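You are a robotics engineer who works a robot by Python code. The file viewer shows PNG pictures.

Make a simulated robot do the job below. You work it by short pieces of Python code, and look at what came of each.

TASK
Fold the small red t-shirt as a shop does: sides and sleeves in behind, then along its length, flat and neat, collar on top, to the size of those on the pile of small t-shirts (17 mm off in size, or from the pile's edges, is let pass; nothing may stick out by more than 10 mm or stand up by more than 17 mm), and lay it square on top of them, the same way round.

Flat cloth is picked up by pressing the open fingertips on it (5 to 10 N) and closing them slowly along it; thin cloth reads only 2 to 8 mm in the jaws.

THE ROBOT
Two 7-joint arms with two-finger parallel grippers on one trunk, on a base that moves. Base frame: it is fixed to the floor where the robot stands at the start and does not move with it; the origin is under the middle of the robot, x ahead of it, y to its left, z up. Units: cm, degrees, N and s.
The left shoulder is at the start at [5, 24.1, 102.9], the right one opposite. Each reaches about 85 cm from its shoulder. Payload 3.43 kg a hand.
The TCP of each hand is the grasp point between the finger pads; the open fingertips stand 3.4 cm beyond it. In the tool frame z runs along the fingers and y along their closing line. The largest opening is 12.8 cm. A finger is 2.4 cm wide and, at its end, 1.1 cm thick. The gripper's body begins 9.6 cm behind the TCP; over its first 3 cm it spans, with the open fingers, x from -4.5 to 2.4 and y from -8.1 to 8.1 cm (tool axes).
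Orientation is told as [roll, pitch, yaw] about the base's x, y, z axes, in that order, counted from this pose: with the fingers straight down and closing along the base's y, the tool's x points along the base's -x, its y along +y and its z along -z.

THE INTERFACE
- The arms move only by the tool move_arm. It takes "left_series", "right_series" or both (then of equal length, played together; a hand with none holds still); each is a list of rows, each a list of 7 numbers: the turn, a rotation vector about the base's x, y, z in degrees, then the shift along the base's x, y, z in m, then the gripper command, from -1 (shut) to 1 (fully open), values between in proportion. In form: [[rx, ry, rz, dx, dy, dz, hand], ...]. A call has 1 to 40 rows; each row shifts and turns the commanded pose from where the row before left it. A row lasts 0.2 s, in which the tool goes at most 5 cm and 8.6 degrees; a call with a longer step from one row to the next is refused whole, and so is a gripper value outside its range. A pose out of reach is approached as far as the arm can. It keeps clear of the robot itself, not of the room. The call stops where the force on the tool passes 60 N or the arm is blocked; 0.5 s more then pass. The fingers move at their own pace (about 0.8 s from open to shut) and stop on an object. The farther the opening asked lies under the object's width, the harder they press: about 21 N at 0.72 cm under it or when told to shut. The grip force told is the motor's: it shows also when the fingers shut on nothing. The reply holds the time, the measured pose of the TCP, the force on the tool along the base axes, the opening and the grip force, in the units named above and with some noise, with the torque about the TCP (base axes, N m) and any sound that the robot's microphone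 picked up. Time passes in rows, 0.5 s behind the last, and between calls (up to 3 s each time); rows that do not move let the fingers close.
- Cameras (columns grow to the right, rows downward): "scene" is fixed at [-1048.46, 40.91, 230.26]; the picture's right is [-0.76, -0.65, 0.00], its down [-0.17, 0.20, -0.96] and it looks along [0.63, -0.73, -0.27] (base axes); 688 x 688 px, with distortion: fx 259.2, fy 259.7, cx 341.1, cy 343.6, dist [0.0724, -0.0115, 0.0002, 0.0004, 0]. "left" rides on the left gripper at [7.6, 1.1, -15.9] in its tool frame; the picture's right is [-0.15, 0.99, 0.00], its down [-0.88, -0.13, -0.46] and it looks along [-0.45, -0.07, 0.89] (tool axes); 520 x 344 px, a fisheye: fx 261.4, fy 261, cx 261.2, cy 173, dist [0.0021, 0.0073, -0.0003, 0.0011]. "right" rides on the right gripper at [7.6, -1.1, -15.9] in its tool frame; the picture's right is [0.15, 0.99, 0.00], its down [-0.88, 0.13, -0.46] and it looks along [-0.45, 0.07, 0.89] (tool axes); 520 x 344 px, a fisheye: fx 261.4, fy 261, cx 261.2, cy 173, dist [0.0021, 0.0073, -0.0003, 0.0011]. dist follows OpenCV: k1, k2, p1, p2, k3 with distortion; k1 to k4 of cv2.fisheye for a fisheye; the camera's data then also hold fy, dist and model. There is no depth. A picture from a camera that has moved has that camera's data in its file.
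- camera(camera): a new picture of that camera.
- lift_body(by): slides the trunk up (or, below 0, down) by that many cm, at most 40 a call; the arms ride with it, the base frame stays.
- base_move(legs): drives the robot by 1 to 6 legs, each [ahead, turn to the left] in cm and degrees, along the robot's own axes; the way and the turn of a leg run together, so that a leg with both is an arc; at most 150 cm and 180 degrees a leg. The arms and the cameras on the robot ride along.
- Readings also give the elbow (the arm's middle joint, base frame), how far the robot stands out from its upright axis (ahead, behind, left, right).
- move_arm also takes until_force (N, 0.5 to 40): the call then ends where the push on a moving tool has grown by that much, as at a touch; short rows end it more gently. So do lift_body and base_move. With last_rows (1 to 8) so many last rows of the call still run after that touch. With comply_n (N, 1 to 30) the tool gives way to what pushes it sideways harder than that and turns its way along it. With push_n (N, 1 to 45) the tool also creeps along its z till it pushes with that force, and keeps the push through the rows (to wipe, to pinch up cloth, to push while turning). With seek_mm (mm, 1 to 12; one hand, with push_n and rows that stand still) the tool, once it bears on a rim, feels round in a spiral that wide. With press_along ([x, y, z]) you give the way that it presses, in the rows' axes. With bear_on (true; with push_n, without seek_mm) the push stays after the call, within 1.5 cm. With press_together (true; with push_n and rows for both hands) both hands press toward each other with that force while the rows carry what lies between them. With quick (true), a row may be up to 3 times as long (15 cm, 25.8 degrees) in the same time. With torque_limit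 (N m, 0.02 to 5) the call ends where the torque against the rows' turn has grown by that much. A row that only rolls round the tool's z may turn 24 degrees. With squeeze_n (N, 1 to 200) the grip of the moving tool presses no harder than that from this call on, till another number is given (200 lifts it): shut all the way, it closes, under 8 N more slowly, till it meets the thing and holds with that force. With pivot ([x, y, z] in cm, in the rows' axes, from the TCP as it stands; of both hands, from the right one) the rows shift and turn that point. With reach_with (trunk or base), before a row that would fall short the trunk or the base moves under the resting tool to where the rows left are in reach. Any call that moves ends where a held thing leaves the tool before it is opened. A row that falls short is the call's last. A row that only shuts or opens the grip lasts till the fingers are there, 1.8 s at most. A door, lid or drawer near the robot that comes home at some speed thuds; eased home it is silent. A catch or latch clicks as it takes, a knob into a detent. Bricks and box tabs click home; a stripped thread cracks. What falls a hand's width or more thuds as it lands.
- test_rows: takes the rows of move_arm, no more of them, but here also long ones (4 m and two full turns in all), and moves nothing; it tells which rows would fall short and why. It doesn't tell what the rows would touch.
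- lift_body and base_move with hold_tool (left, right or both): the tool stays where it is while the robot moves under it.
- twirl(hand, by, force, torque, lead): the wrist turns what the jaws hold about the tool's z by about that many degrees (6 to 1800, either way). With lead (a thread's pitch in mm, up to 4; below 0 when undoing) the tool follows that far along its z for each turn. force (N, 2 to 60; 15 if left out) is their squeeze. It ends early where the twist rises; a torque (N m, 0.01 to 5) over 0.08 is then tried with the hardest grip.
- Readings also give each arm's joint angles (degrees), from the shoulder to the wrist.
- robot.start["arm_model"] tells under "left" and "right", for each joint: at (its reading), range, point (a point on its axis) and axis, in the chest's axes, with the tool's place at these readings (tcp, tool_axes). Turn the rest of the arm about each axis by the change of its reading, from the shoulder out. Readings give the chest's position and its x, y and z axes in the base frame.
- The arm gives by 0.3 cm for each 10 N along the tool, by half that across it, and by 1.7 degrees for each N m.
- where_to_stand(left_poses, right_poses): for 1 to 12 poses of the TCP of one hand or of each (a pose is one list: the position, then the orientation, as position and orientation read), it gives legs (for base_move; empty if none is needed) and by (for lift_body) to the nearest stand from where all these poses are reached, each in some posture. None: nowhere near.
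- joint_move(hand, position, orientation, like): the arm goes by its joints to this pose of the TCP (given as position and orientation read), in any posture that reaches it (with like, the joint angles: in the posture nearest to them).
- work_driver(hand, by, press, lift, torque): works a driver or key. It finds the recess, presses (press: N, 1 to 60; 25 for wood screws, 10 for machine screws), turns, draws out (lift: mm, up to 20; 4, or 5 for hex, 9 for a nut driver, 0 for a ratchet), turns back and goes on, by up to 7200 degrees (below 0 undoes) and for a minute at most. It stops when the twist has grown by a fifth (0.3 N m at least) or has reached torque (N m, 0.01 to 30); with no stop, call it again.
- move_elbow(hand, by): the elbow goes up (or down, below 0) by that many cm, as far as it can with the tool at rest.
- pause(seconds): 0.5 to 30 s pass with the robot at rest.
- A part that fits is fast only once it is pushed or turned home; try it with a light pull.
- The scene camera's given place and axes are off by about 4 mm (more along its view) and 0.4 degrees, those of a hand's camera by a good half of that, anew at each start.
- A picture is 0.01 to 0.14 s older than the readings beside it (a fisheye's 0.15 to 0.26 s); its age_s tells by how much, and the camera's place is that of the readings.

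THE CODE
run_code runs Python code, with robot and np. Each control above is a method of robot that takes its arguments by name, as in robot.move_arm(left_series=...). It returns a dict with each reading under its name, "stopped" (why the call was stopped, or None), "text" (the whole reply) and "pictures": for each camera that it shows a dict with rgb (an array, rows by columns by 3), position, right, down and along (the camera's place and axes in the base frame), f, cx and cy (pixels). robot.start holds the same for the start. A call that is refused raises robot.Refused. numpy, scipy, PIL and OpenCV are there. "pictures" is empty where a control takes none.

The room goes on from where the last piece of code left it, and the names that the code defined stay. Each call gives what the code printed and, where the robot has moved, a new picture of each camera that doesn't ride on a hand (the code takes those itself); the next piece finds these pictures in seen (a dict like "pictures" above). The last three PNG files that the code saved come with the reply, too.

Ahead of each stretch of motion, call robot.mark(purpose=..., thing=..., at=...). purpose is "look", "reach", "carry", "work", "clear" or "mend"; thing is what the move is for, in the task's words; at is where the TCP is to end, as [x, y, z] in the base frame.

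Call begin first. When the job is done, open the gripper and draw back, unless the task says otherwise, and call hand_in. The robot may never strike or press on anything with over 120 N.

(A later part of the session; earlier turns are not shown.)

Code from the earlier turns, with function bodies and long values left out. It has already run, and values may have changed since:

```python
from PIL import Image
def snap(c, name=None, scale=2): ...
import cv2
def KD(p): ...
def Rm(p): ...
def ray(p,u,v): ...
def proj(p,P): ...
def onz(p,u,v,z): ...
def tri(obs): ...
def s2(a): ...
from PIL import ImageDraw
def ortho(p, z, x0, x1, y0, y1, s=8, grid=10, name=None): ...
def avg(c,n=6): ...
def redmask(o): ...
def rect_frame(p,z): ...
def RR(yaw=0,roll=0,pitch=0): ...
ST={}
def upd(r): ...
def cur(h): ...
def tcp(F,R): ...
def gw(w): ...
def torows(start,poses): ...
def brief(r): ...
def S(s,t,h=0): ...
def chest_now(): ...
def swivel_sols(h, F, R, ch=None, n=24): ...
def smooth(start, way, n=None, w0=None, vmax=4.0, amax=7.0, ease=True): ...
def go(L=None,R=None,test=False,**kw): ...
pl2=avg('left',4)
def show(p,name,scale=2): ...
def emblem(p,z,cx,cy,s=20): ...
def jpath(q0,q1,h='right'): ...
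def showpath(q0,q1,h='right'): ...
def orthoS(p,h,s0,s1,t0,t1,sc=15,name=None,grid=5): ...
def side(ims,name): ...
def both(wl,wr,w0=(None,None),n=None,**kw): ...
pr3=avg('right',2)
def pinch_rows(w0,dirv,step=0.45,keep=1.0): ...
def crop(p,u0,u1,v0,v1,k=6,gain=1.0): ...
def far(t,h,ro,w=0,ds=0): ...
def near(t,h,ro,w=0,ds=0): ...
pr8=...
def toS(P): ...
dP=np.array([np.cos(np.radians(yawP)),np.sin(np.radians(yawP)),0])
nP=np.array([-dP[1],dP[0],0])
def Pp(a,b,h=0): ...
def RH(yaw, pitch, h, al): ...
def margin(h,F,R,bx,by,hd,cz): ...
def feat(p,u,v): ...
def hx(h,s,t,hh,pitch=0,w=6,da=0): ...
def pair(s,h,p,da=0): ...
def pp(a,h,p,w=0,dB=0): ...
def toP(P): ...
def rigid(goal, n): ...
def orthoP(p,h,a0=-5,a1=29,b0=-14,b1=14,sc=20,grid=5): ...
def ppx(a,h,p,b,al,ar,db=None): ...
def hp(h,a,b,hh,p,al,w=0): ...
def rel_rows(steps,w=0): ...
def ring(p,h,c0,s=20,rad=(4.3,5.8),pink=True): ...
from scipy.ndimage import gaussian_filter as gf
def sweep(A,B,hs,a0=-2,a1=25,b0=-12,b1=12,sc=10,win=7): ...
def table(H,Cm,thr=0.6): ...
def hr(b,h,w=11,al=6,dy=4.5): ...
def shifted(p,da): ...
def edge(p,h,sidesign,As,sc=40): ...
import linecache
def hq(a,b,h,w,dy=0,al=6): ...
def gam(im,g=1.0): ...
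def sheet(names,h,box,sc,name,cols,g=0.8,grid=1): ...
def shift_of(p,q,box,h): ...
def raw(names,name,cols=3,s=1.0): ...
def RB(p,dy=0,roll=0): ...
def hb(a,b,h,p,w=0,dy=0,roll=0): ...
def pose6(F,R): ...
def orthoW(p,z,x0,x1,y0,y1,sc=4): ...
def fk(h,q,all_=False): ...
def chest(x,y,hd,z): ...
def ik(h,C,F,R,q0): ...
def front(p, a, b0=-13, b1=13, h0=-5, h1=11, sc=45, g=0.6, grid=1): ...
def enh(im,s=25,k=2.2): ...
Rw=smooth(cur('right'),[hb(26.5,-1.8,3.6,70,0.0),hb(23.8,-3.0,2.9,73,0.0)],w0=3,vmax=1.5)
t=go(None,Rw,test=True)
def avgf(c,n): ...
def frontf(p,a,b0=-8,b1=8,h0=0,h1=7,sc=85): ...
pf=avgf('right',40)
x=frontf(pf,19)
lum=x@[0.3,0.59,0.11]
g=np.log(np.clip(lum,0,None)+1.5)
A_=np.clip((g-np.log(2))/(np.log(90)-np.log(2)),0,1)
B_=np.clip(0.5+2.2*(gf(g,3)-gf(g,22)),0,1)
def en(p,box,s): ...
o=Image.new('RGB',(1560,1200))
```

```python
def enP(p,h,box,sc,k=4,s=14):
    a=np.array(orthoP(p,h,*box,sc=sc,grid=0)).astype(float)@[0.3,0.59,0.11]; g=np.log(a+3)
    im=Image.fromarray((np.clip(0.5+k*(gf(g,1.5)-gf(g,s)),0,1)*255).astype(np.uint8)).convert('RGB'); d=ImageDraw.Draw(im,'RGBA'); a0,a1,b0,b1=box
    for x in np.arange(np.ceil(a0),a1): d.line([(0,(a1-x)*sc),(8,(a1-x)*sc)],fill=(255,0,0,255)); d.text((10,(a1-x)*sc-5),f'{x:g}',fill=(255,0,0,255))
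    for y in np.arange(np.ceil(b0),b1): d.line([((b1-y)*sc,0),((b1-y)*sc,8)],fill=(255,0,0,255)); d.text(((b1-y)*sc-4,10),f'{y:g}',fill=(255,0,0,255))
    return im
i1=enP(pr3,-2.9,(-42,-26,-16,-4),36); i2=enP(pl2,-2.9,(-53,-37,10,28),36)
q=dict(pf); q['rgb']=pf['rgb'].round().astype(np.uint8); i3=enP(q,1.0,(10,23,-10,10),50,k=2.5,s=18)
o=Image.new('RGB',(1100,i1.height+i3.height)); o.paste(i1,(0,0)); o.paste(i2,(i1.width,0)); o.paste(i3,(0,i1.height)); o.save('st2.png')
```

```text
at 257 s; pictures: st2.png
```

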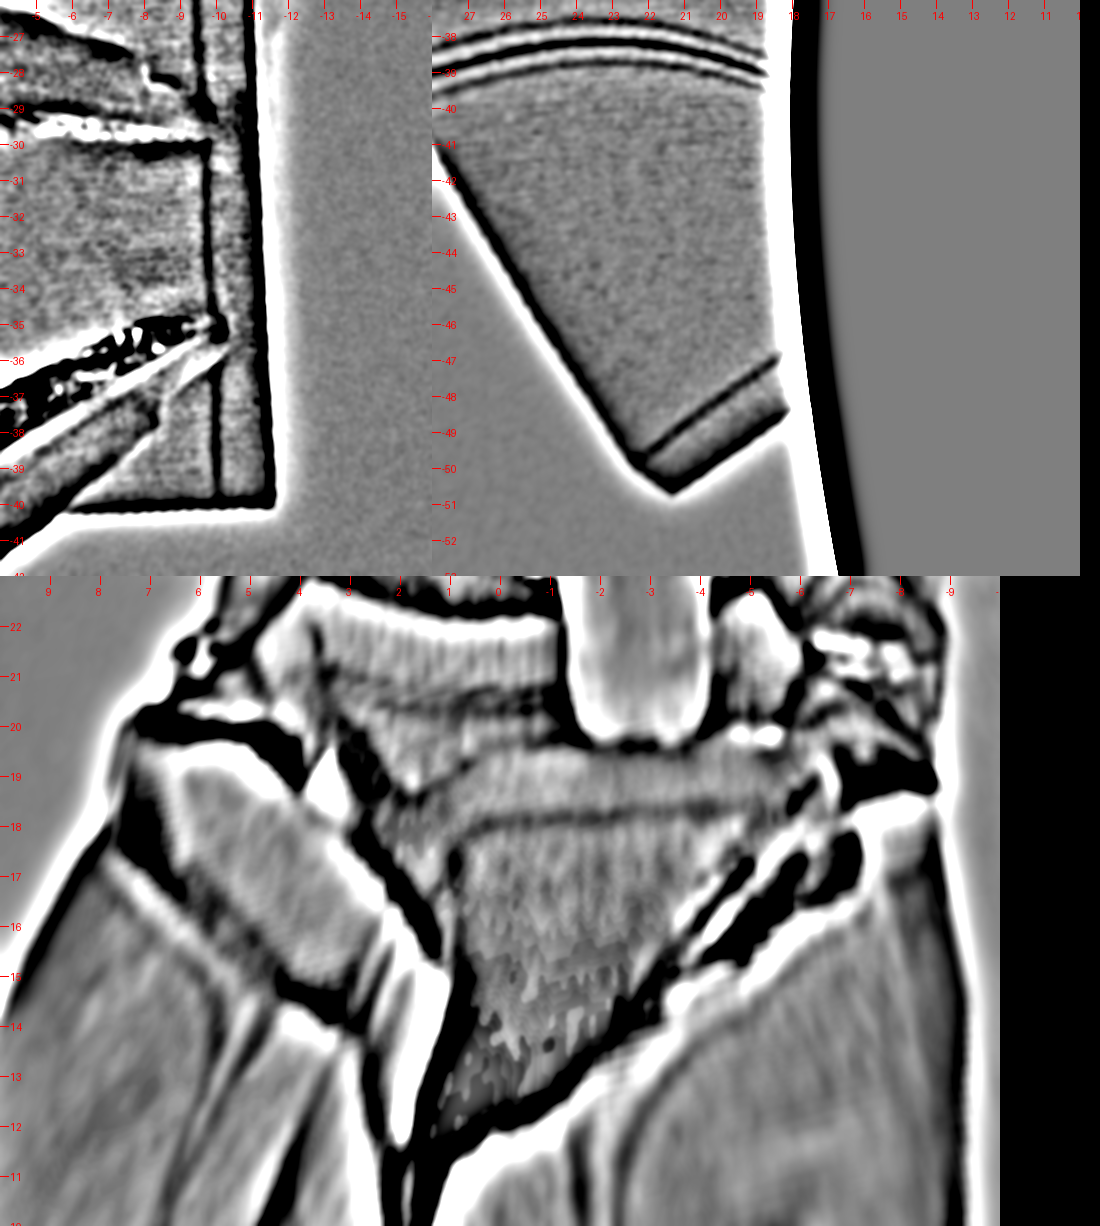

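```python
print(gw(0))
L=smooth(cur('left'),[hb(17.8,0.2,11.2,-39,0)],w0=0,vmax=0.8)
t=go(L,None,test=True)
if 'every row' in t:
    robot.mark(purpose="mend", thing="small red t-shirt", at=list(map(float,tcp(*L[-1][:2]))))
    go(L,None); print(toP(cur('left')[0]))
    pl59=avg('left',3); pr59=avgf('right',30)
    def dk(p,name,a=19,b0=-10,b1=10,h0=-0.5,h1=11,sc=64):
        x=frontf(p,a,b0,b1,h0,h1,sc); lum=x@[0.3,0.59,0.11]; g=np.log(np.clip(lum,0,None)+1.5)
        A_=np.clip(0.55*(g-np.log(2))/(np.log(100)-np.log(2))+0.25+0.9*(gf(g,2)-gf(g,20)),0,1)
        im=Image.fromarray((A_*255).astype(np.uint8)).convert('RGB'); d=ImageDraw.Draw(im)
        for x_ in np.arange(np.ceil(b0),b1): d.text(((x_-b0)*sc-3,2),f'{x_:g}',fill=(255,0,0))
        for y in np.arange(np.ceil(h0),h1): d.text((2,(h1-y)*sc-5),f'{y:g}',fill=(255,0,0))
        im.save(name+'.png')
    dk(pr59,'d59'); q=dict(pr59); q['rgb']=pr59['rgb'].round().astype(np.uint8); front(q,19,b0=-10,b1=10,h1=11,h0=-0.5,sc=64,g=0.45,grid=0).save('f59.png')
```

```text
-1.0
every row is in reach
stopped None t 258.3
left tip [ 59.9  -71.18  94.46] ori [-0.1, -39.3, -96.3] F [-0.9, -2.7, -3.4] w 0.41 grip 2.3 j [98.5, 57.3, -108.1, 130.0, -105.4, 40.6, -161.2] el [69.4, -25.7, 121.3]
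right tip [ 55.99 -76.76  86.18] ori [-0.2, 72.7, -96.7] F [1.6, -0.6, -0.3] w 0.0 grip 16.3 j [51.9, 20.8, -61.7, 51.9, -53.1, 90.1, -102.9] el [24.8, -95.5, 101.7]
[17.86956012  0.22210918 11.15894729]
at 259 s; pictures: scene, d59.png, f59.png
```

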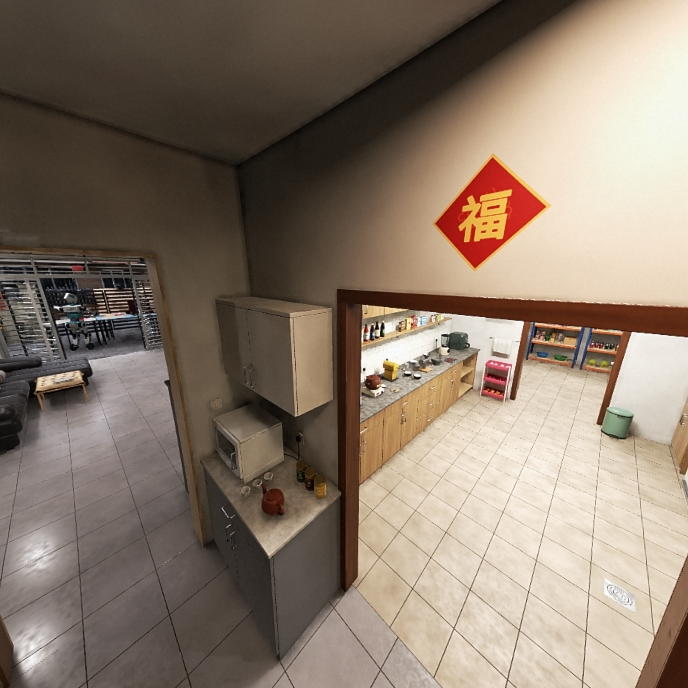

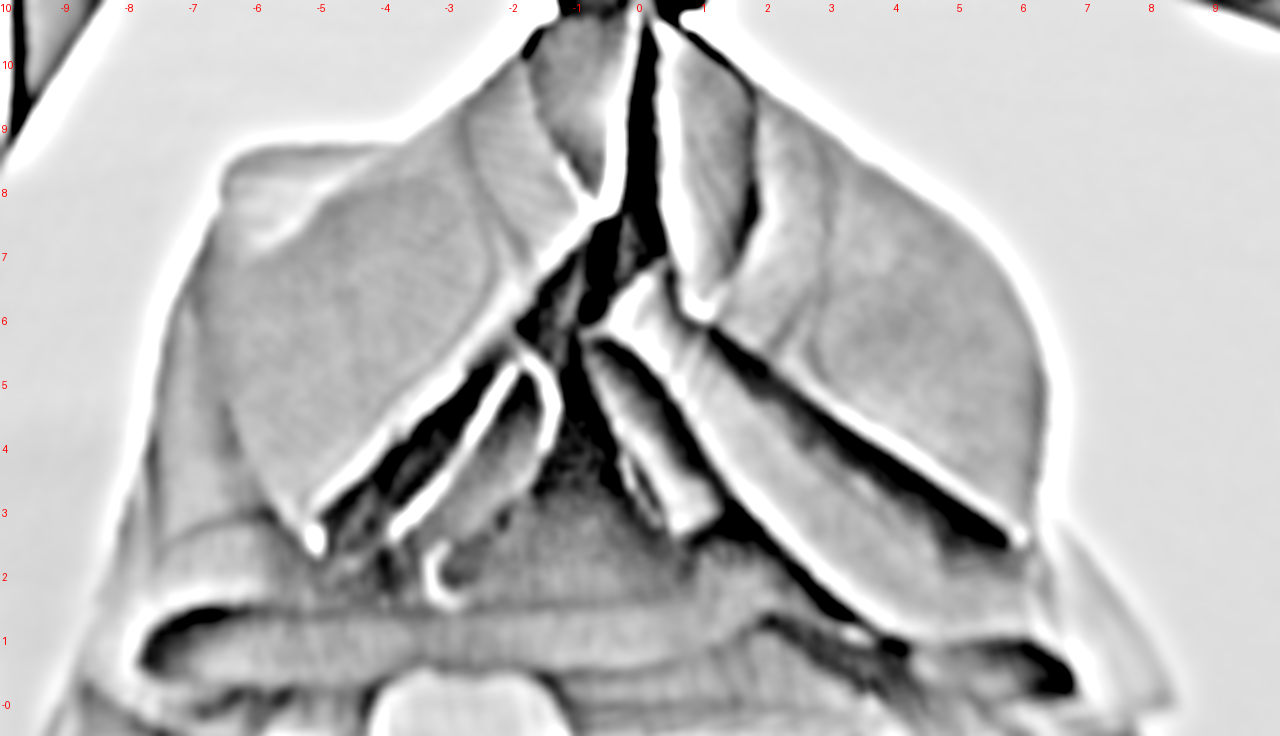

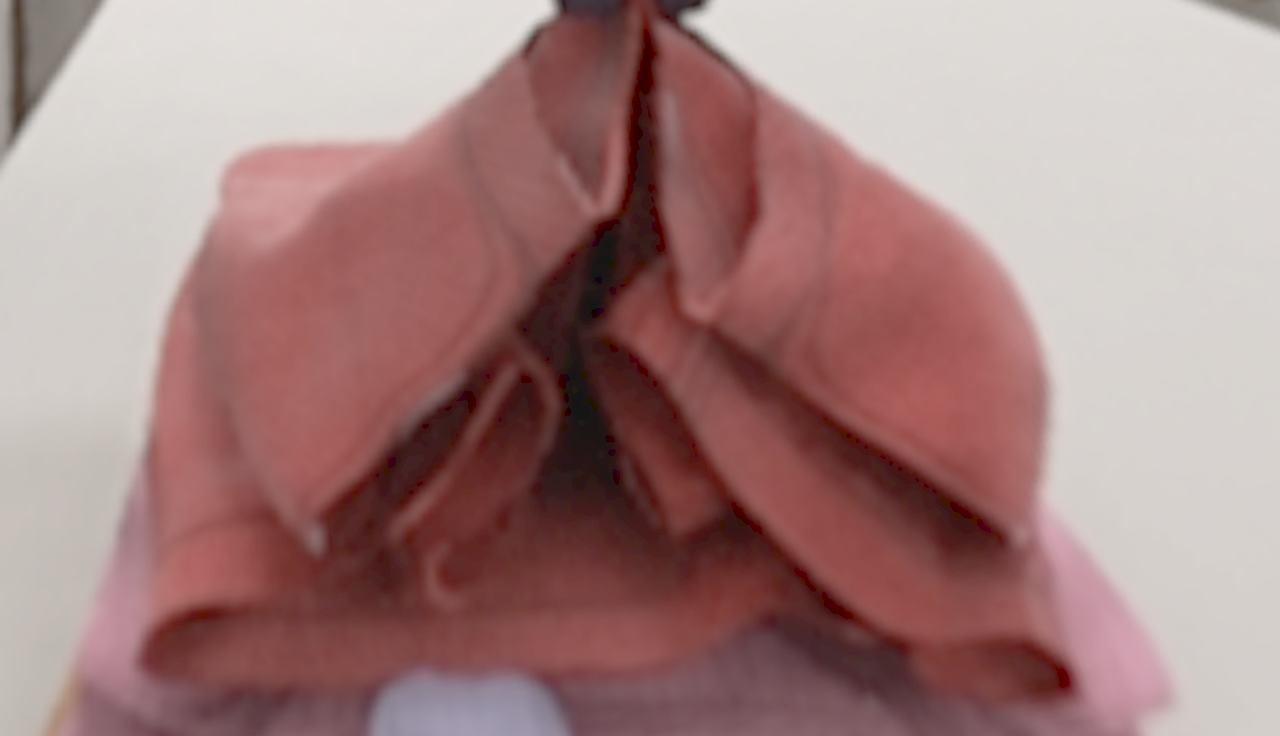

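```python
L=smooth(cur('left'),[hb(18.0,-0.2,8.2,-35,0),hb(19.0,-0.5,4.9,-29,0),hb(19.9,-0.65,2.4,-25,0)],w0=0,vmax=1.0)
t=go(L,None,test=True)
if 'every row' in t:
    robot.mark(purpose="mend", thing="small red t-shirt", at=list(map(float,tcp(*L[-1][:2]))))
    go(L,None); print(toP(cur('left')[0]))
    pl60=avg('left',4); pr60=avg('right',12); print(toP(pl60['position']))
    front(pr60,19.5,b0=-11,b1=11,h1=10,h0=-2,sc=55,g=0.5,grid=1).save('f60.png')
    side([gam(orthoP(pl60,2.2,-2,26,-13,13,sc=24,grid=1),0.9),gam(orthoP(pr60,2.2,-2,26,-13,13,sc=24,grid=1),0.7)],'o60')
```

```text
every row is in reach
stopped None t 261.8
left tip [ 58.79 -73.08  85.73] ori [-0.2, -25.1, -96.5] F [-0.8, 0.7, 0.8] w 0.41 grip 2.8 j [92.4, 39.5, -110.7, 118.2, -108.2, 48.9, -155.3] el [70.9, -35.3, 119.6]
right tip [ 55.98 -76.76  86.18] ori [-0.2, 72.7, -96.7] F [1.6, -0.4, -0.2] w 0.0 grip 16.4 j [51.9, 20.8, -61.7, 51.9, -53.1, 90.1, -102.9] el [24.8, -95.5, 101.7]
[19.88400039 -0.65836073  2.43108484]
[ 4.78241358  0.53733868 16.7275    ]
at 266 s; pictures: scene, f60.png, o60.png
```

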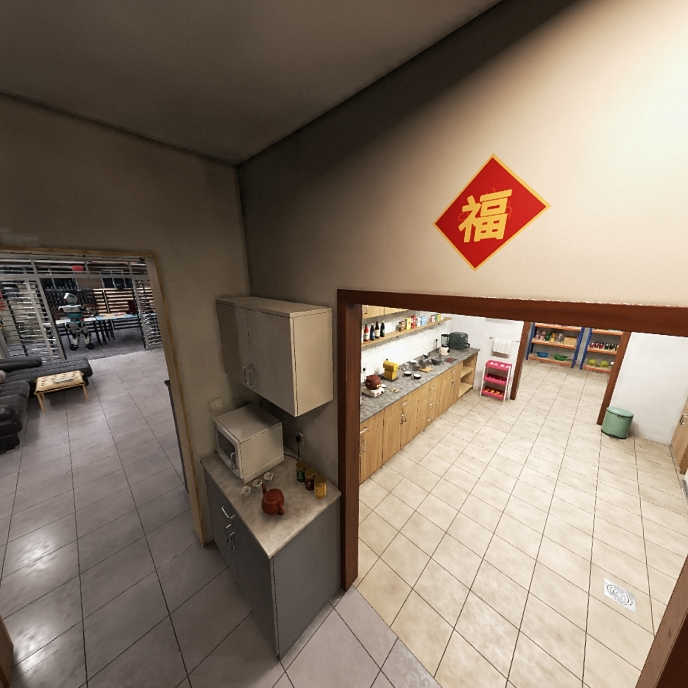

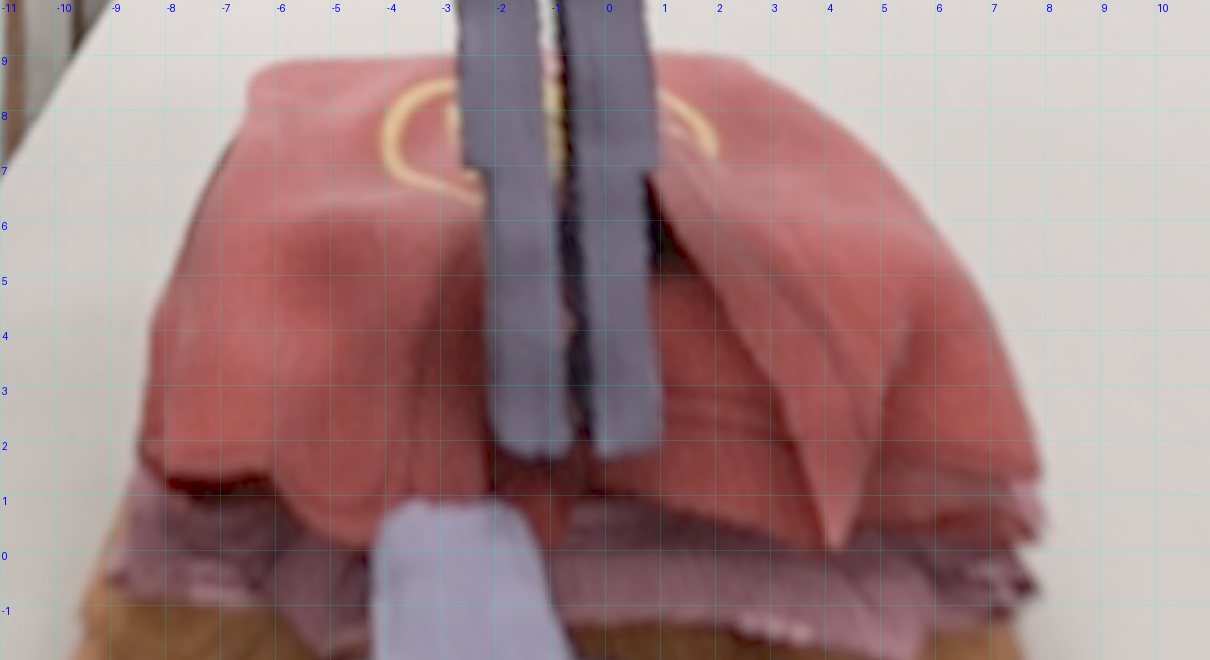

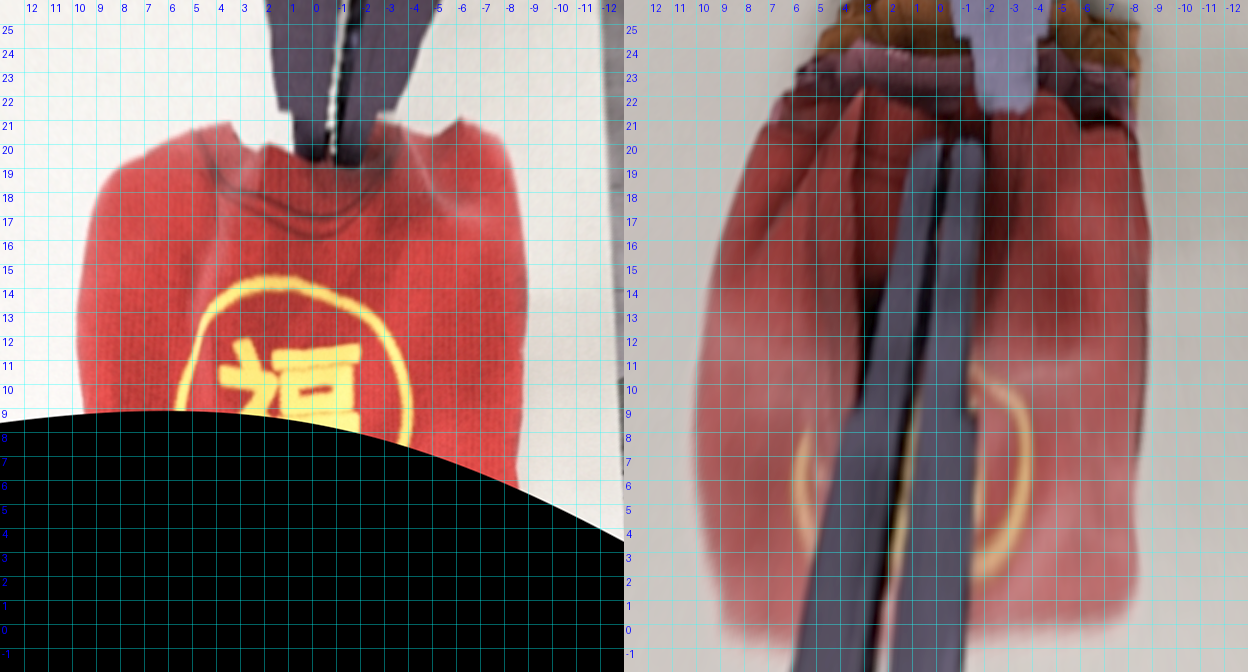

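```python
robot.mark(purpose="clear", thing="small red t-shirt", at=list(map(float,tcp(*hb(19,0,13,-8)[:2]))))
L=[hb(19.95,-0.65,2.3,-25,1.5),hb(20.0,-0.65,2.2,-25,2.5),hb(20.1,-0.65,2.15,-25,3.5),hb(20.2,-0.65,2.15,-25,4.2),hb(20.2,-0.65,2.15,-25,4.2),hb(20.4,-0.6,2.6,-25,4.2),hb(20.6,-0.5,3.6,-24,4.2)]
L+=smooth(L[-1][:2],[hb(21,-0.3,7,-18,6),hb(20,0,13,-6,11)],n=7,w0=4.2)
t=go(L,None,test=True)
if 'every row' in t:
    go(L,None)
    pl61=avg('left',8); pr61=avg('right',10); print(toP(pl61['position']))
    front(pr61,19.5,b0=-11,b1=11,h1=10,h0=-2,sc=55,g=0.5,grid=1).save('f61.png')
    side([gam(orthoP(pl61,2.2,-2,26,-13,13,sc=24,grid=1),0.9),gam(orthoP(pr61,2.2,-2,26,-13,13,sc=24,grid=1),0.7)],'o61')
```

```text
every row is in reach
stopped None t 268.7
left tip [ 59.35 -73.27  96.35] ori [-0.1, -6.0, -96.7] F [0.0, 0.5, -3.5] w 10.96 grip 0.0 j [106.7, 25.6, -102.8, 103.7, -78.1, 75.6, -164.4] el [69.0, -42.2, 127.2]
right tip [ 55.98 -76.78  86.18] ori [-0.2, 72.7, -96.7] F [1.4, -0.4, -1.0] w 0.0 grip 16.4 j [51.9, 20.7, -61.7, 51.6, -53.1, 90.1, -103.1] el [24.8, -95.5, 101.8]
[10.42282134  1.09694821 31.5       ]
at 269 s; pictures: scene, f61.png, o61.png
```

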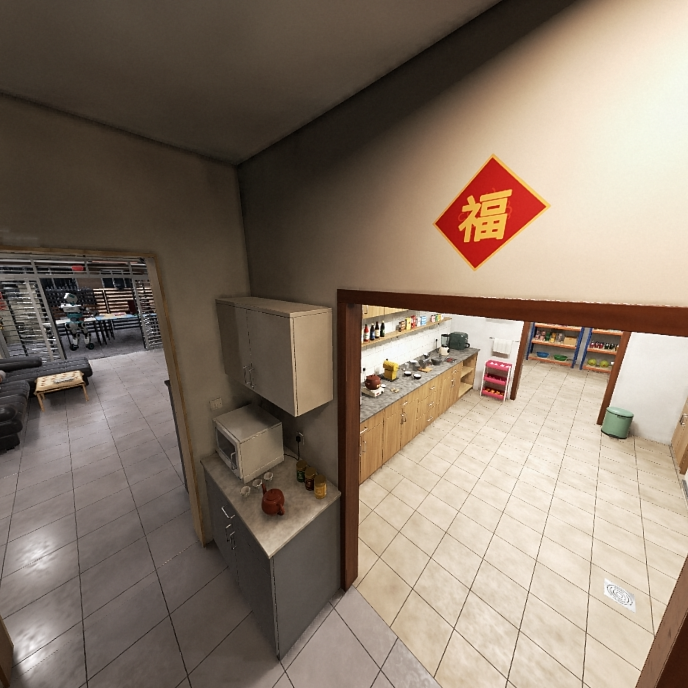

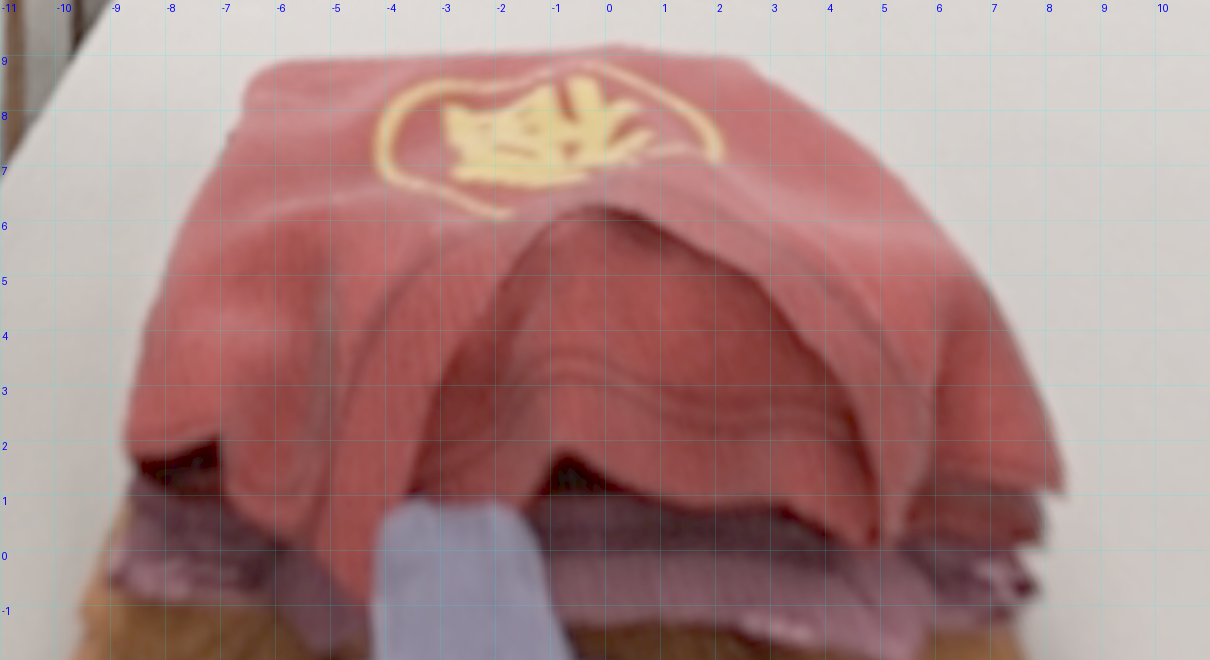

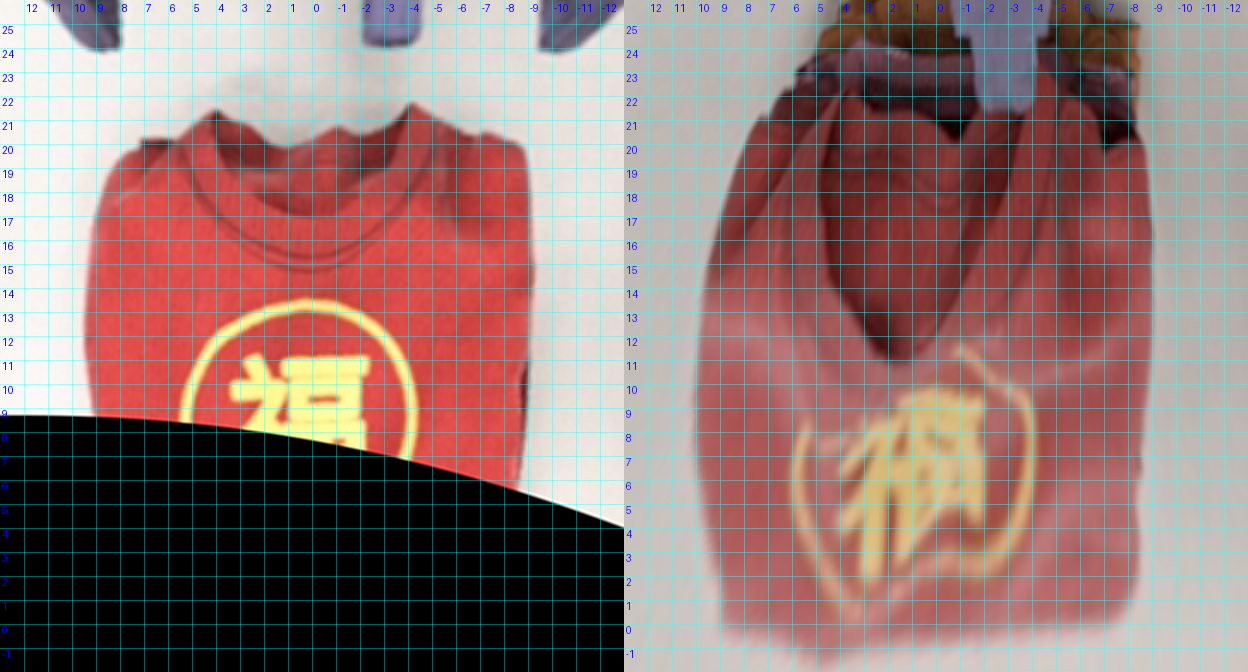

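```python
dy=12
L=smooth(cur('left'),[hb(10,0.3,8.5,-3,7,dy*0.7),hb(5.0,0.5,4.6,0,5,dy),hb(4.6,0.5,2.15,0,5,dy)],w0=11,vmax=2.0)
D=[hb(4.6-x,0.5,2.1,0,5,dy) for x in (0.15,0.4,0.65,0.9,1.15,1.35)]
t=go(L+D,None,test=True)
if 'every row' in t:
    robot.mark(purpose="mend", thing="small red t-shirt", at=list(map(float,tcp(*D[-1][:2]))))
    go(L+D,None); print(toP(cur('left')[0]))
    pl62=avg('left',6); pr62=avg('right',10); print(toP(pl62['position']))
    front(pr62,19.5,b0=-11,b1=11,h1=10,h0=-2,sc=55,g=0.5,grid=1).save('f62.png')
    side([gam(orthoP(pl62,2.2,-3,26,-13,13,sc=24,grid=1),0.9),gam(orthoP(pr62,2.2,-3,26,-13,13,sc=24,grid=1),0.7)],'o62')
```

```text
every row is in reach
stopped None t 273.2
left tip [ 61.9  -56.69  85.41] ori [0.3, -0.1, -84.4] F [-0.9, -3.7, 0.3] w 5.05 grip 0.1 j [101.7, 49.3, -117.9, 125.3, -95.1, 70.2, -152.8] el [70.3, -29.7, 122.8]
right tip [ 55.98 -76.75  86.18] ori [-0.2, 72.7, -96.7] F [1.0, -0.4, -0.8] w 0.0 grip 16.1 j [51.9, 20.7, -61.7, 51.9, -53.1, 90.0, -103.0] el [24.8, -95.5, 101.8]
[3.25054534 0.56993216 2.11005178]
[-4.43485739 -0.0322474  21.44      ]
at 273 s; pictures: scene, f62.png, o62.png
```

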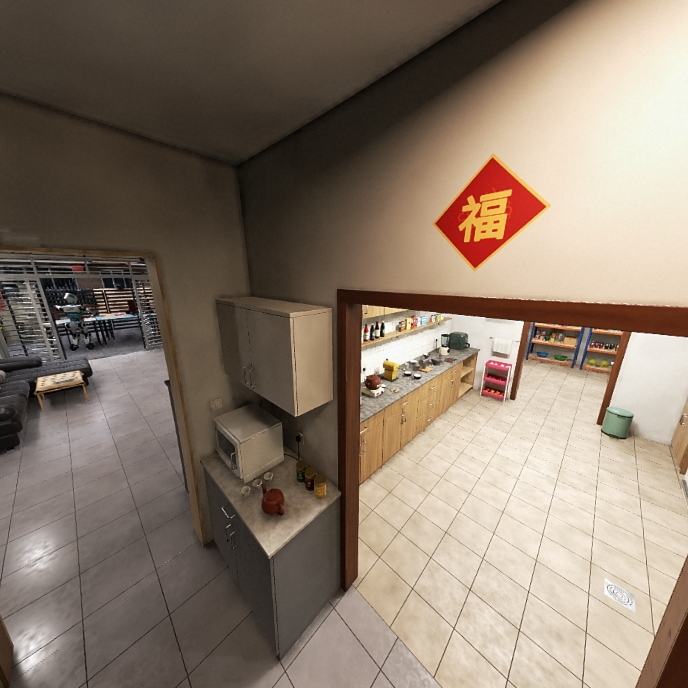

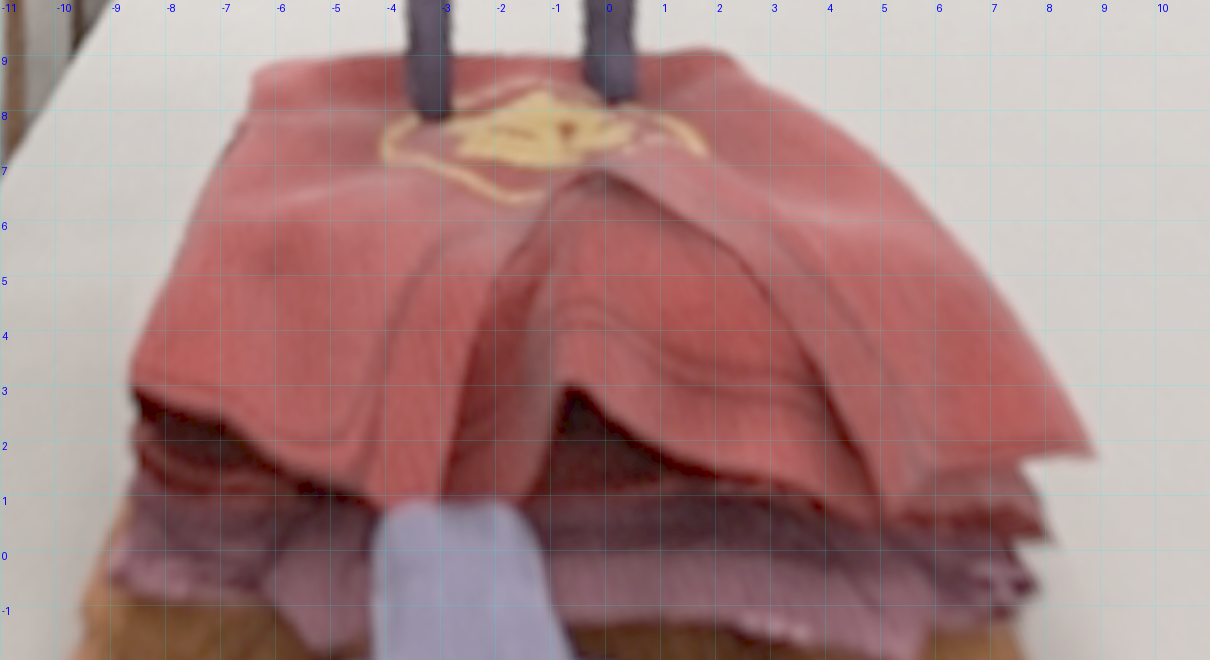

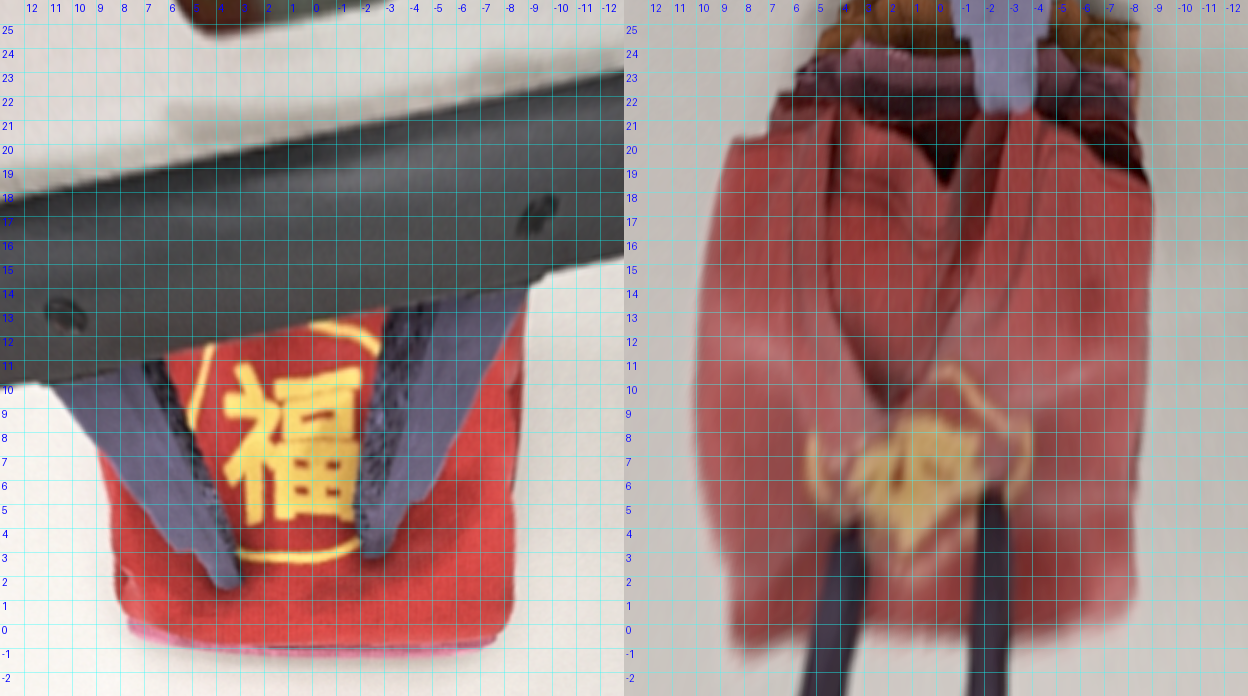

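```python
L=[hb(3.25,0.55,h,0,5,dy) for h in (2.4,2.9,3.7)]
L+=smooth(L[-1][:2],[hb(7,0.5,8.5,2,7,8),hb(15.5,0.3,13.5,8,11,3)],n=8,w0=5)
t=go(L,None,test=True)
if 'every row' in t:
    robot.mark(purpose="clear", thing="small red t-shirt", at=list(map(float,tcp(*L[-1][:2]))))
    go(L,None)
    pl63=avg('left',8); pr63=avg('right',10); print(toP(pl63['position']))
    front(pr63,19.5,b0=-11,b1=11,h1=10,h0=-2,sc=55,g=0.5,grid=1).save('f63.png')
    side([gam(orthoP(pl63,2.2,-3,26,-13,13,sc=24,grid=1),0.9),gam(orthoP(pr63,2.2,-3,26,-13,13,sc=24,grid=1),0.7)],'o63')
```

```text
every row is in reach
stopped None t 275.8
left tip [ 60.2  -68.83  96.82] ori [-0.1, 8.3, -93.3] F [-0.2, -1.4, -2.1] w 10.96 grip 0.1 j [108.7, 21.3, -105.3, 98.2, -71.3, 87.6, -164.0] el [68.1, -44.2, 128.4]
right tip [ 55.97 -76.75  86.19] ori [-0.2, 72.7, -96.7] F [1.2, 0.0, -0.8] w 0.0 grip 16.4 j [51.8, 20.7, -61.7, 51.7, -53.1, 90.1, -103.1] el [24.8, -95.5, 101.8]
[10.69875739  1.14851655 33.78      ]
at 276 s; pictures: scene, f63.png, o63.png
```

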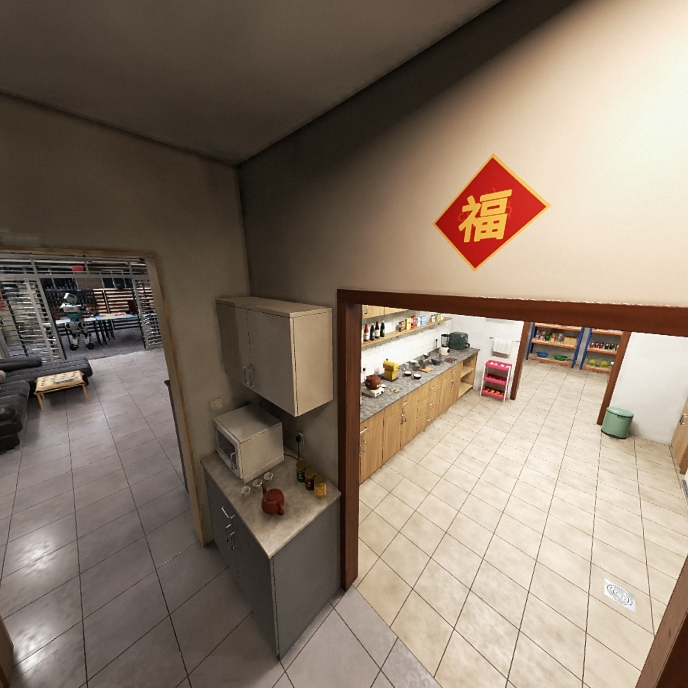

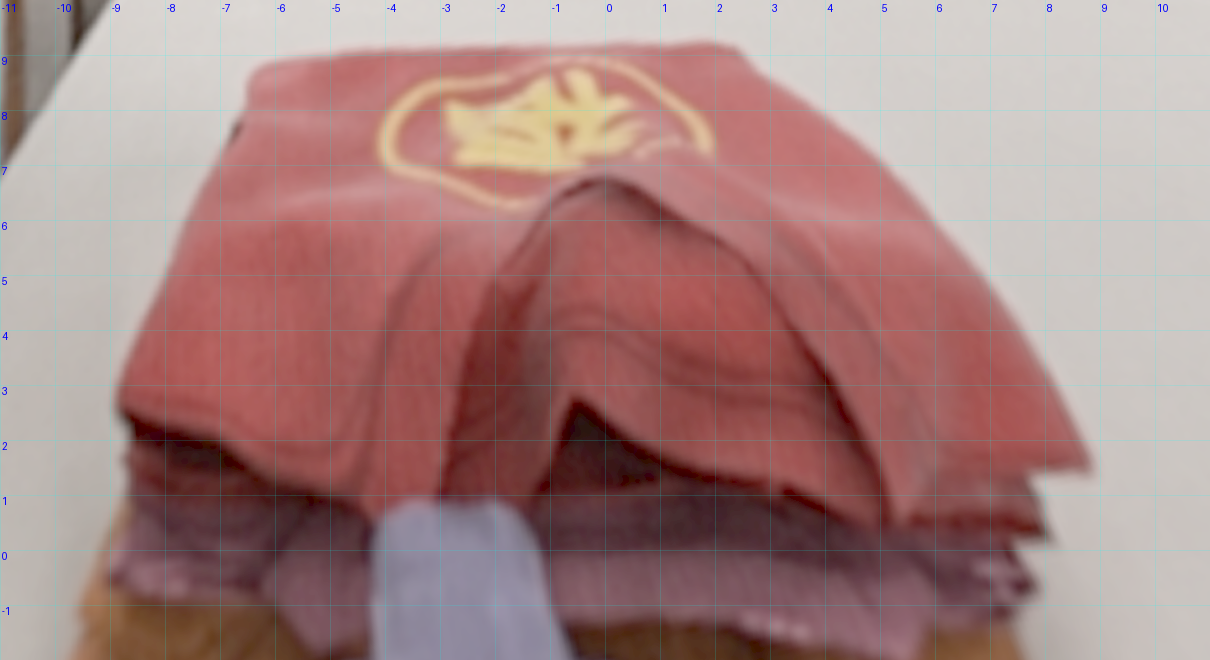

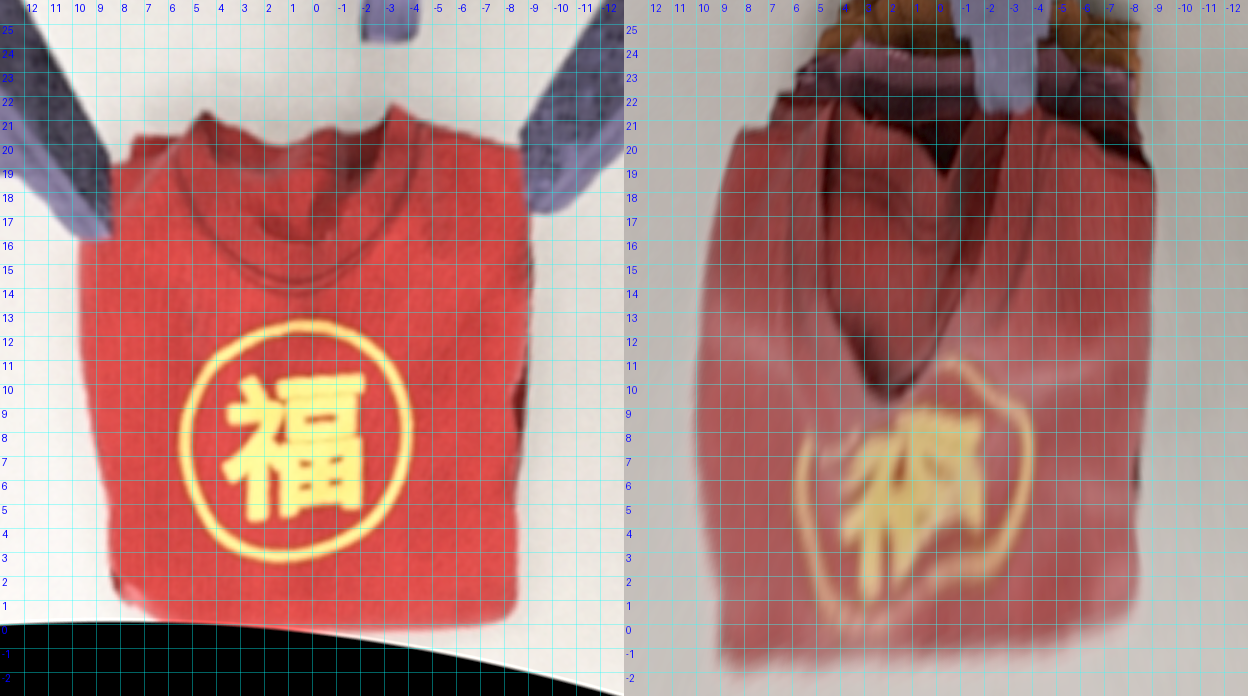

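```python
c=(17.2,0.6); w0_=9.2
L=smooth(cur('left'),[hb(c[0]-0.2,c[1],6,-3,w0_),hb(c[0],c[1],2.45,-6,w0_)],w0=11,vmax=1.8)
t=go(L,None,test=True)
if 'every row' in t:
    robot.mark(purpose="mend", thing="small red t-shirt", at=list(map(float,tcp(*L[-1][:2]))))
    go(L,None)
    rows=[[0,0,0,0,0,0,gw(w0_)]]*4+[[0,0,0,*map(float,(-0.04*nP+0.03*dP)/100),gw(w)] for w in (9.6,10.0,10.4,10.8,11.2)]+[[0,0,0,0,0,0,gw(11.2)]]*2
    r=upd(robot.move_arm(left_series=rows,push_n=2.5,press_along=[0,0,-1])); brief(r); print(toP(cur('left')[0]))
    pl64=avg('left',5); pr64=avg('right',10); print(toP(pl64['position']))
    front(pr64,19.5,b0=-11,b1=11,h1=10,h0=-2,sc=55,g=0.5,grid=1).save('f64.png')
    side([gam(orthoP(pl64,2.2,-3,26,-13,13,sc=24,grid=1),0.9),gam(orthoP(pr64,2.2,-3,26,-13,13,sc=24,grid=1),0.7)],'o64')
```

```text
every row is in reach
stopped None t 278.4
left tip [ 60.41 -70.53  85.71] ori [0.0, -6.1, -96.8] F [0.4, -0.7, 1.5] w 8.96 grip 0.0 j [98.2, 28.8, -112.3, 107.4, -90.3, 64.6, -162.6] el [70.2, -40.9, 122.5]
right tip [ 55.98 -76.75  86.19] ori [-0.2, 72.7, -96.7] F [1.5, 0.1, -0.5] w 0.0 grip 16.4 j [51.9, 20.8, -61.7, 52.0, -53.1, 90.0, -102.9] el [24.8, -95.5, 101.7]
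stopped None t 282.3
left tip [ 60.25 -70.66  85.43] ori [-0.1, -6.1, -96.8] F [0.7, -1.6, 2.3] w 11.15 grip 0.0 j [97.8, 28.4, -112.3, 107.1, -90.6, 64.5, -162.4] el [70.1, -41.1, 122.4]
right tip [ 55.98 -76.74  86.19] ori [-0.2, 72.7, -96.7] F [1.5, 0.3, -0.3] w 0.0 grip 16.9 j [51.9, 20.8, -61.7, 52.0, -53.1, 90.0, -102.9] el [24.8, -95.5, 101.7]
[17.31111013  0.51430794  2.12925614]
[ 7.69564468  1.71217784 20.57      ]
at 282 s; pictures: scene, f64.png, o64.png
```

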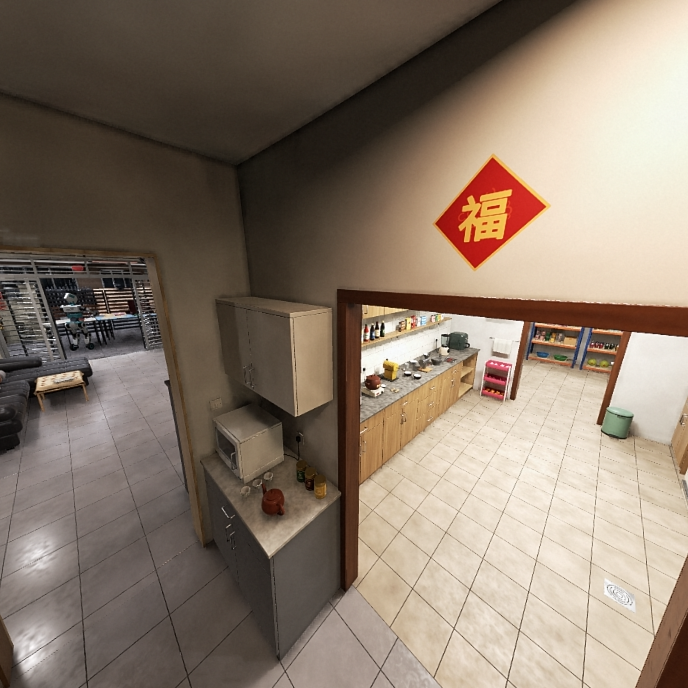

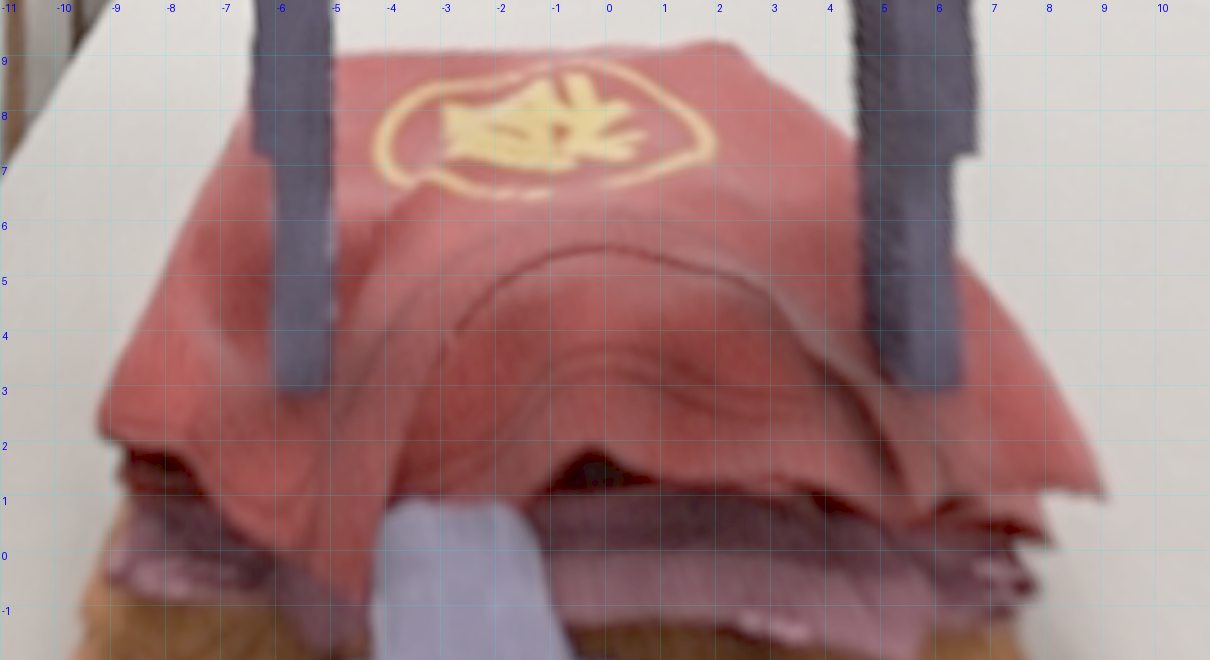

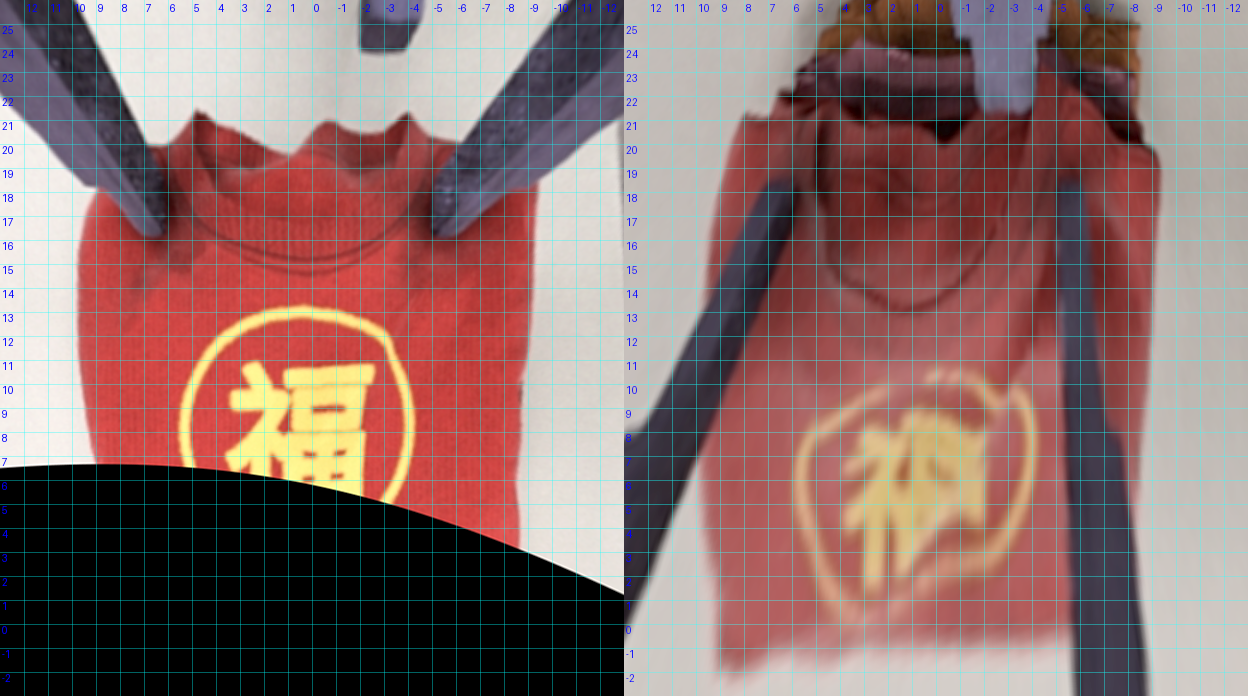

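```python
Rw=smooth(cur('right'),[hb(23.2,-1.8,5.0,70,1.5),hb(19.5,0.3,6.1,67,2.6),hb(16.2,0.7,5.5,66,2.6),hb(15.6,0.7,3.5,66,2.6)],w0=0,vmax=1.4)
t=go(None,Rw,test=True)
if 'every row' in t:
    robot.mark(purpose="mend", thing="small red t-shirt", at=list(map(float,tcp(*Rw[-1][:2]))))
    go(None,Rw)
    r=upd(robot.move_arm(right_series=[[0,0,0,0,0,0,gw(2.6)]]*7,push_n=7,press_along=[0,0,-1])); brief(r); print(toP(cur('right')[0]))
    pl65=avg('left',5); pr65=avg('right',6); print(toP(pr65['position']))
    side([gam(orthoP(pl65,2.2,-3,26,-13,13,sc=24,grid=1),0.9),gam(orthoP(pr65,2.2,-3,26,-13,13,sc=24,grid=1),0.7)],'o65')
```

```text
every row is in reach
stopped None t 286.0
left tip [ 60.23 -70.66  85.45] ori [-0.1, -6.1, -96.8] F [0.7, -1.6, 2.1] w 11.15 grip 0.0 j [97.8, 28.3, -112.3, 107.1, -90.6, 64.5, -162.4] el [70.1, -41.2, 122.4]
right tip [ 60.61 -68.99  86.85] ori [-0.1, 65.9, -96.4] F [1.9, -0.3, 1.4] w 2.4 grip 0.2 j [54.7, 14.0, -65.6, 59.0, -59.8, 78.9, -91.9] el [28.2, -93.5, 102.3]
stopped None t 287.6
left tip [ 60.21 -70.66  85.46] ori [-0.1, -6.1, -96.8] F [0.8, -1.6, 1.9] w 11.15 grip 0.1 j [97.8, 28.3, -112.3, 107.1, -90.6, 64.5, -162.4] el [70.1, -41.2, 122.4]
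right tip [ 60.62 -68.97  86.35] ori [0.5, 66.4, -95.8] F [1.5, 0.1, 5.6] w 2.54 grip 0.0 j [54.2, 13.4, -65.5, 57.6, -59.6, 79.2, -93.3] el [28.3, -93.2, 102.1]
[15.59509049  0.69423773  3.04886512]
[30.19444148 -0.44475111 17.85      ]
at 288 s; pictures: scene, o65.png
```

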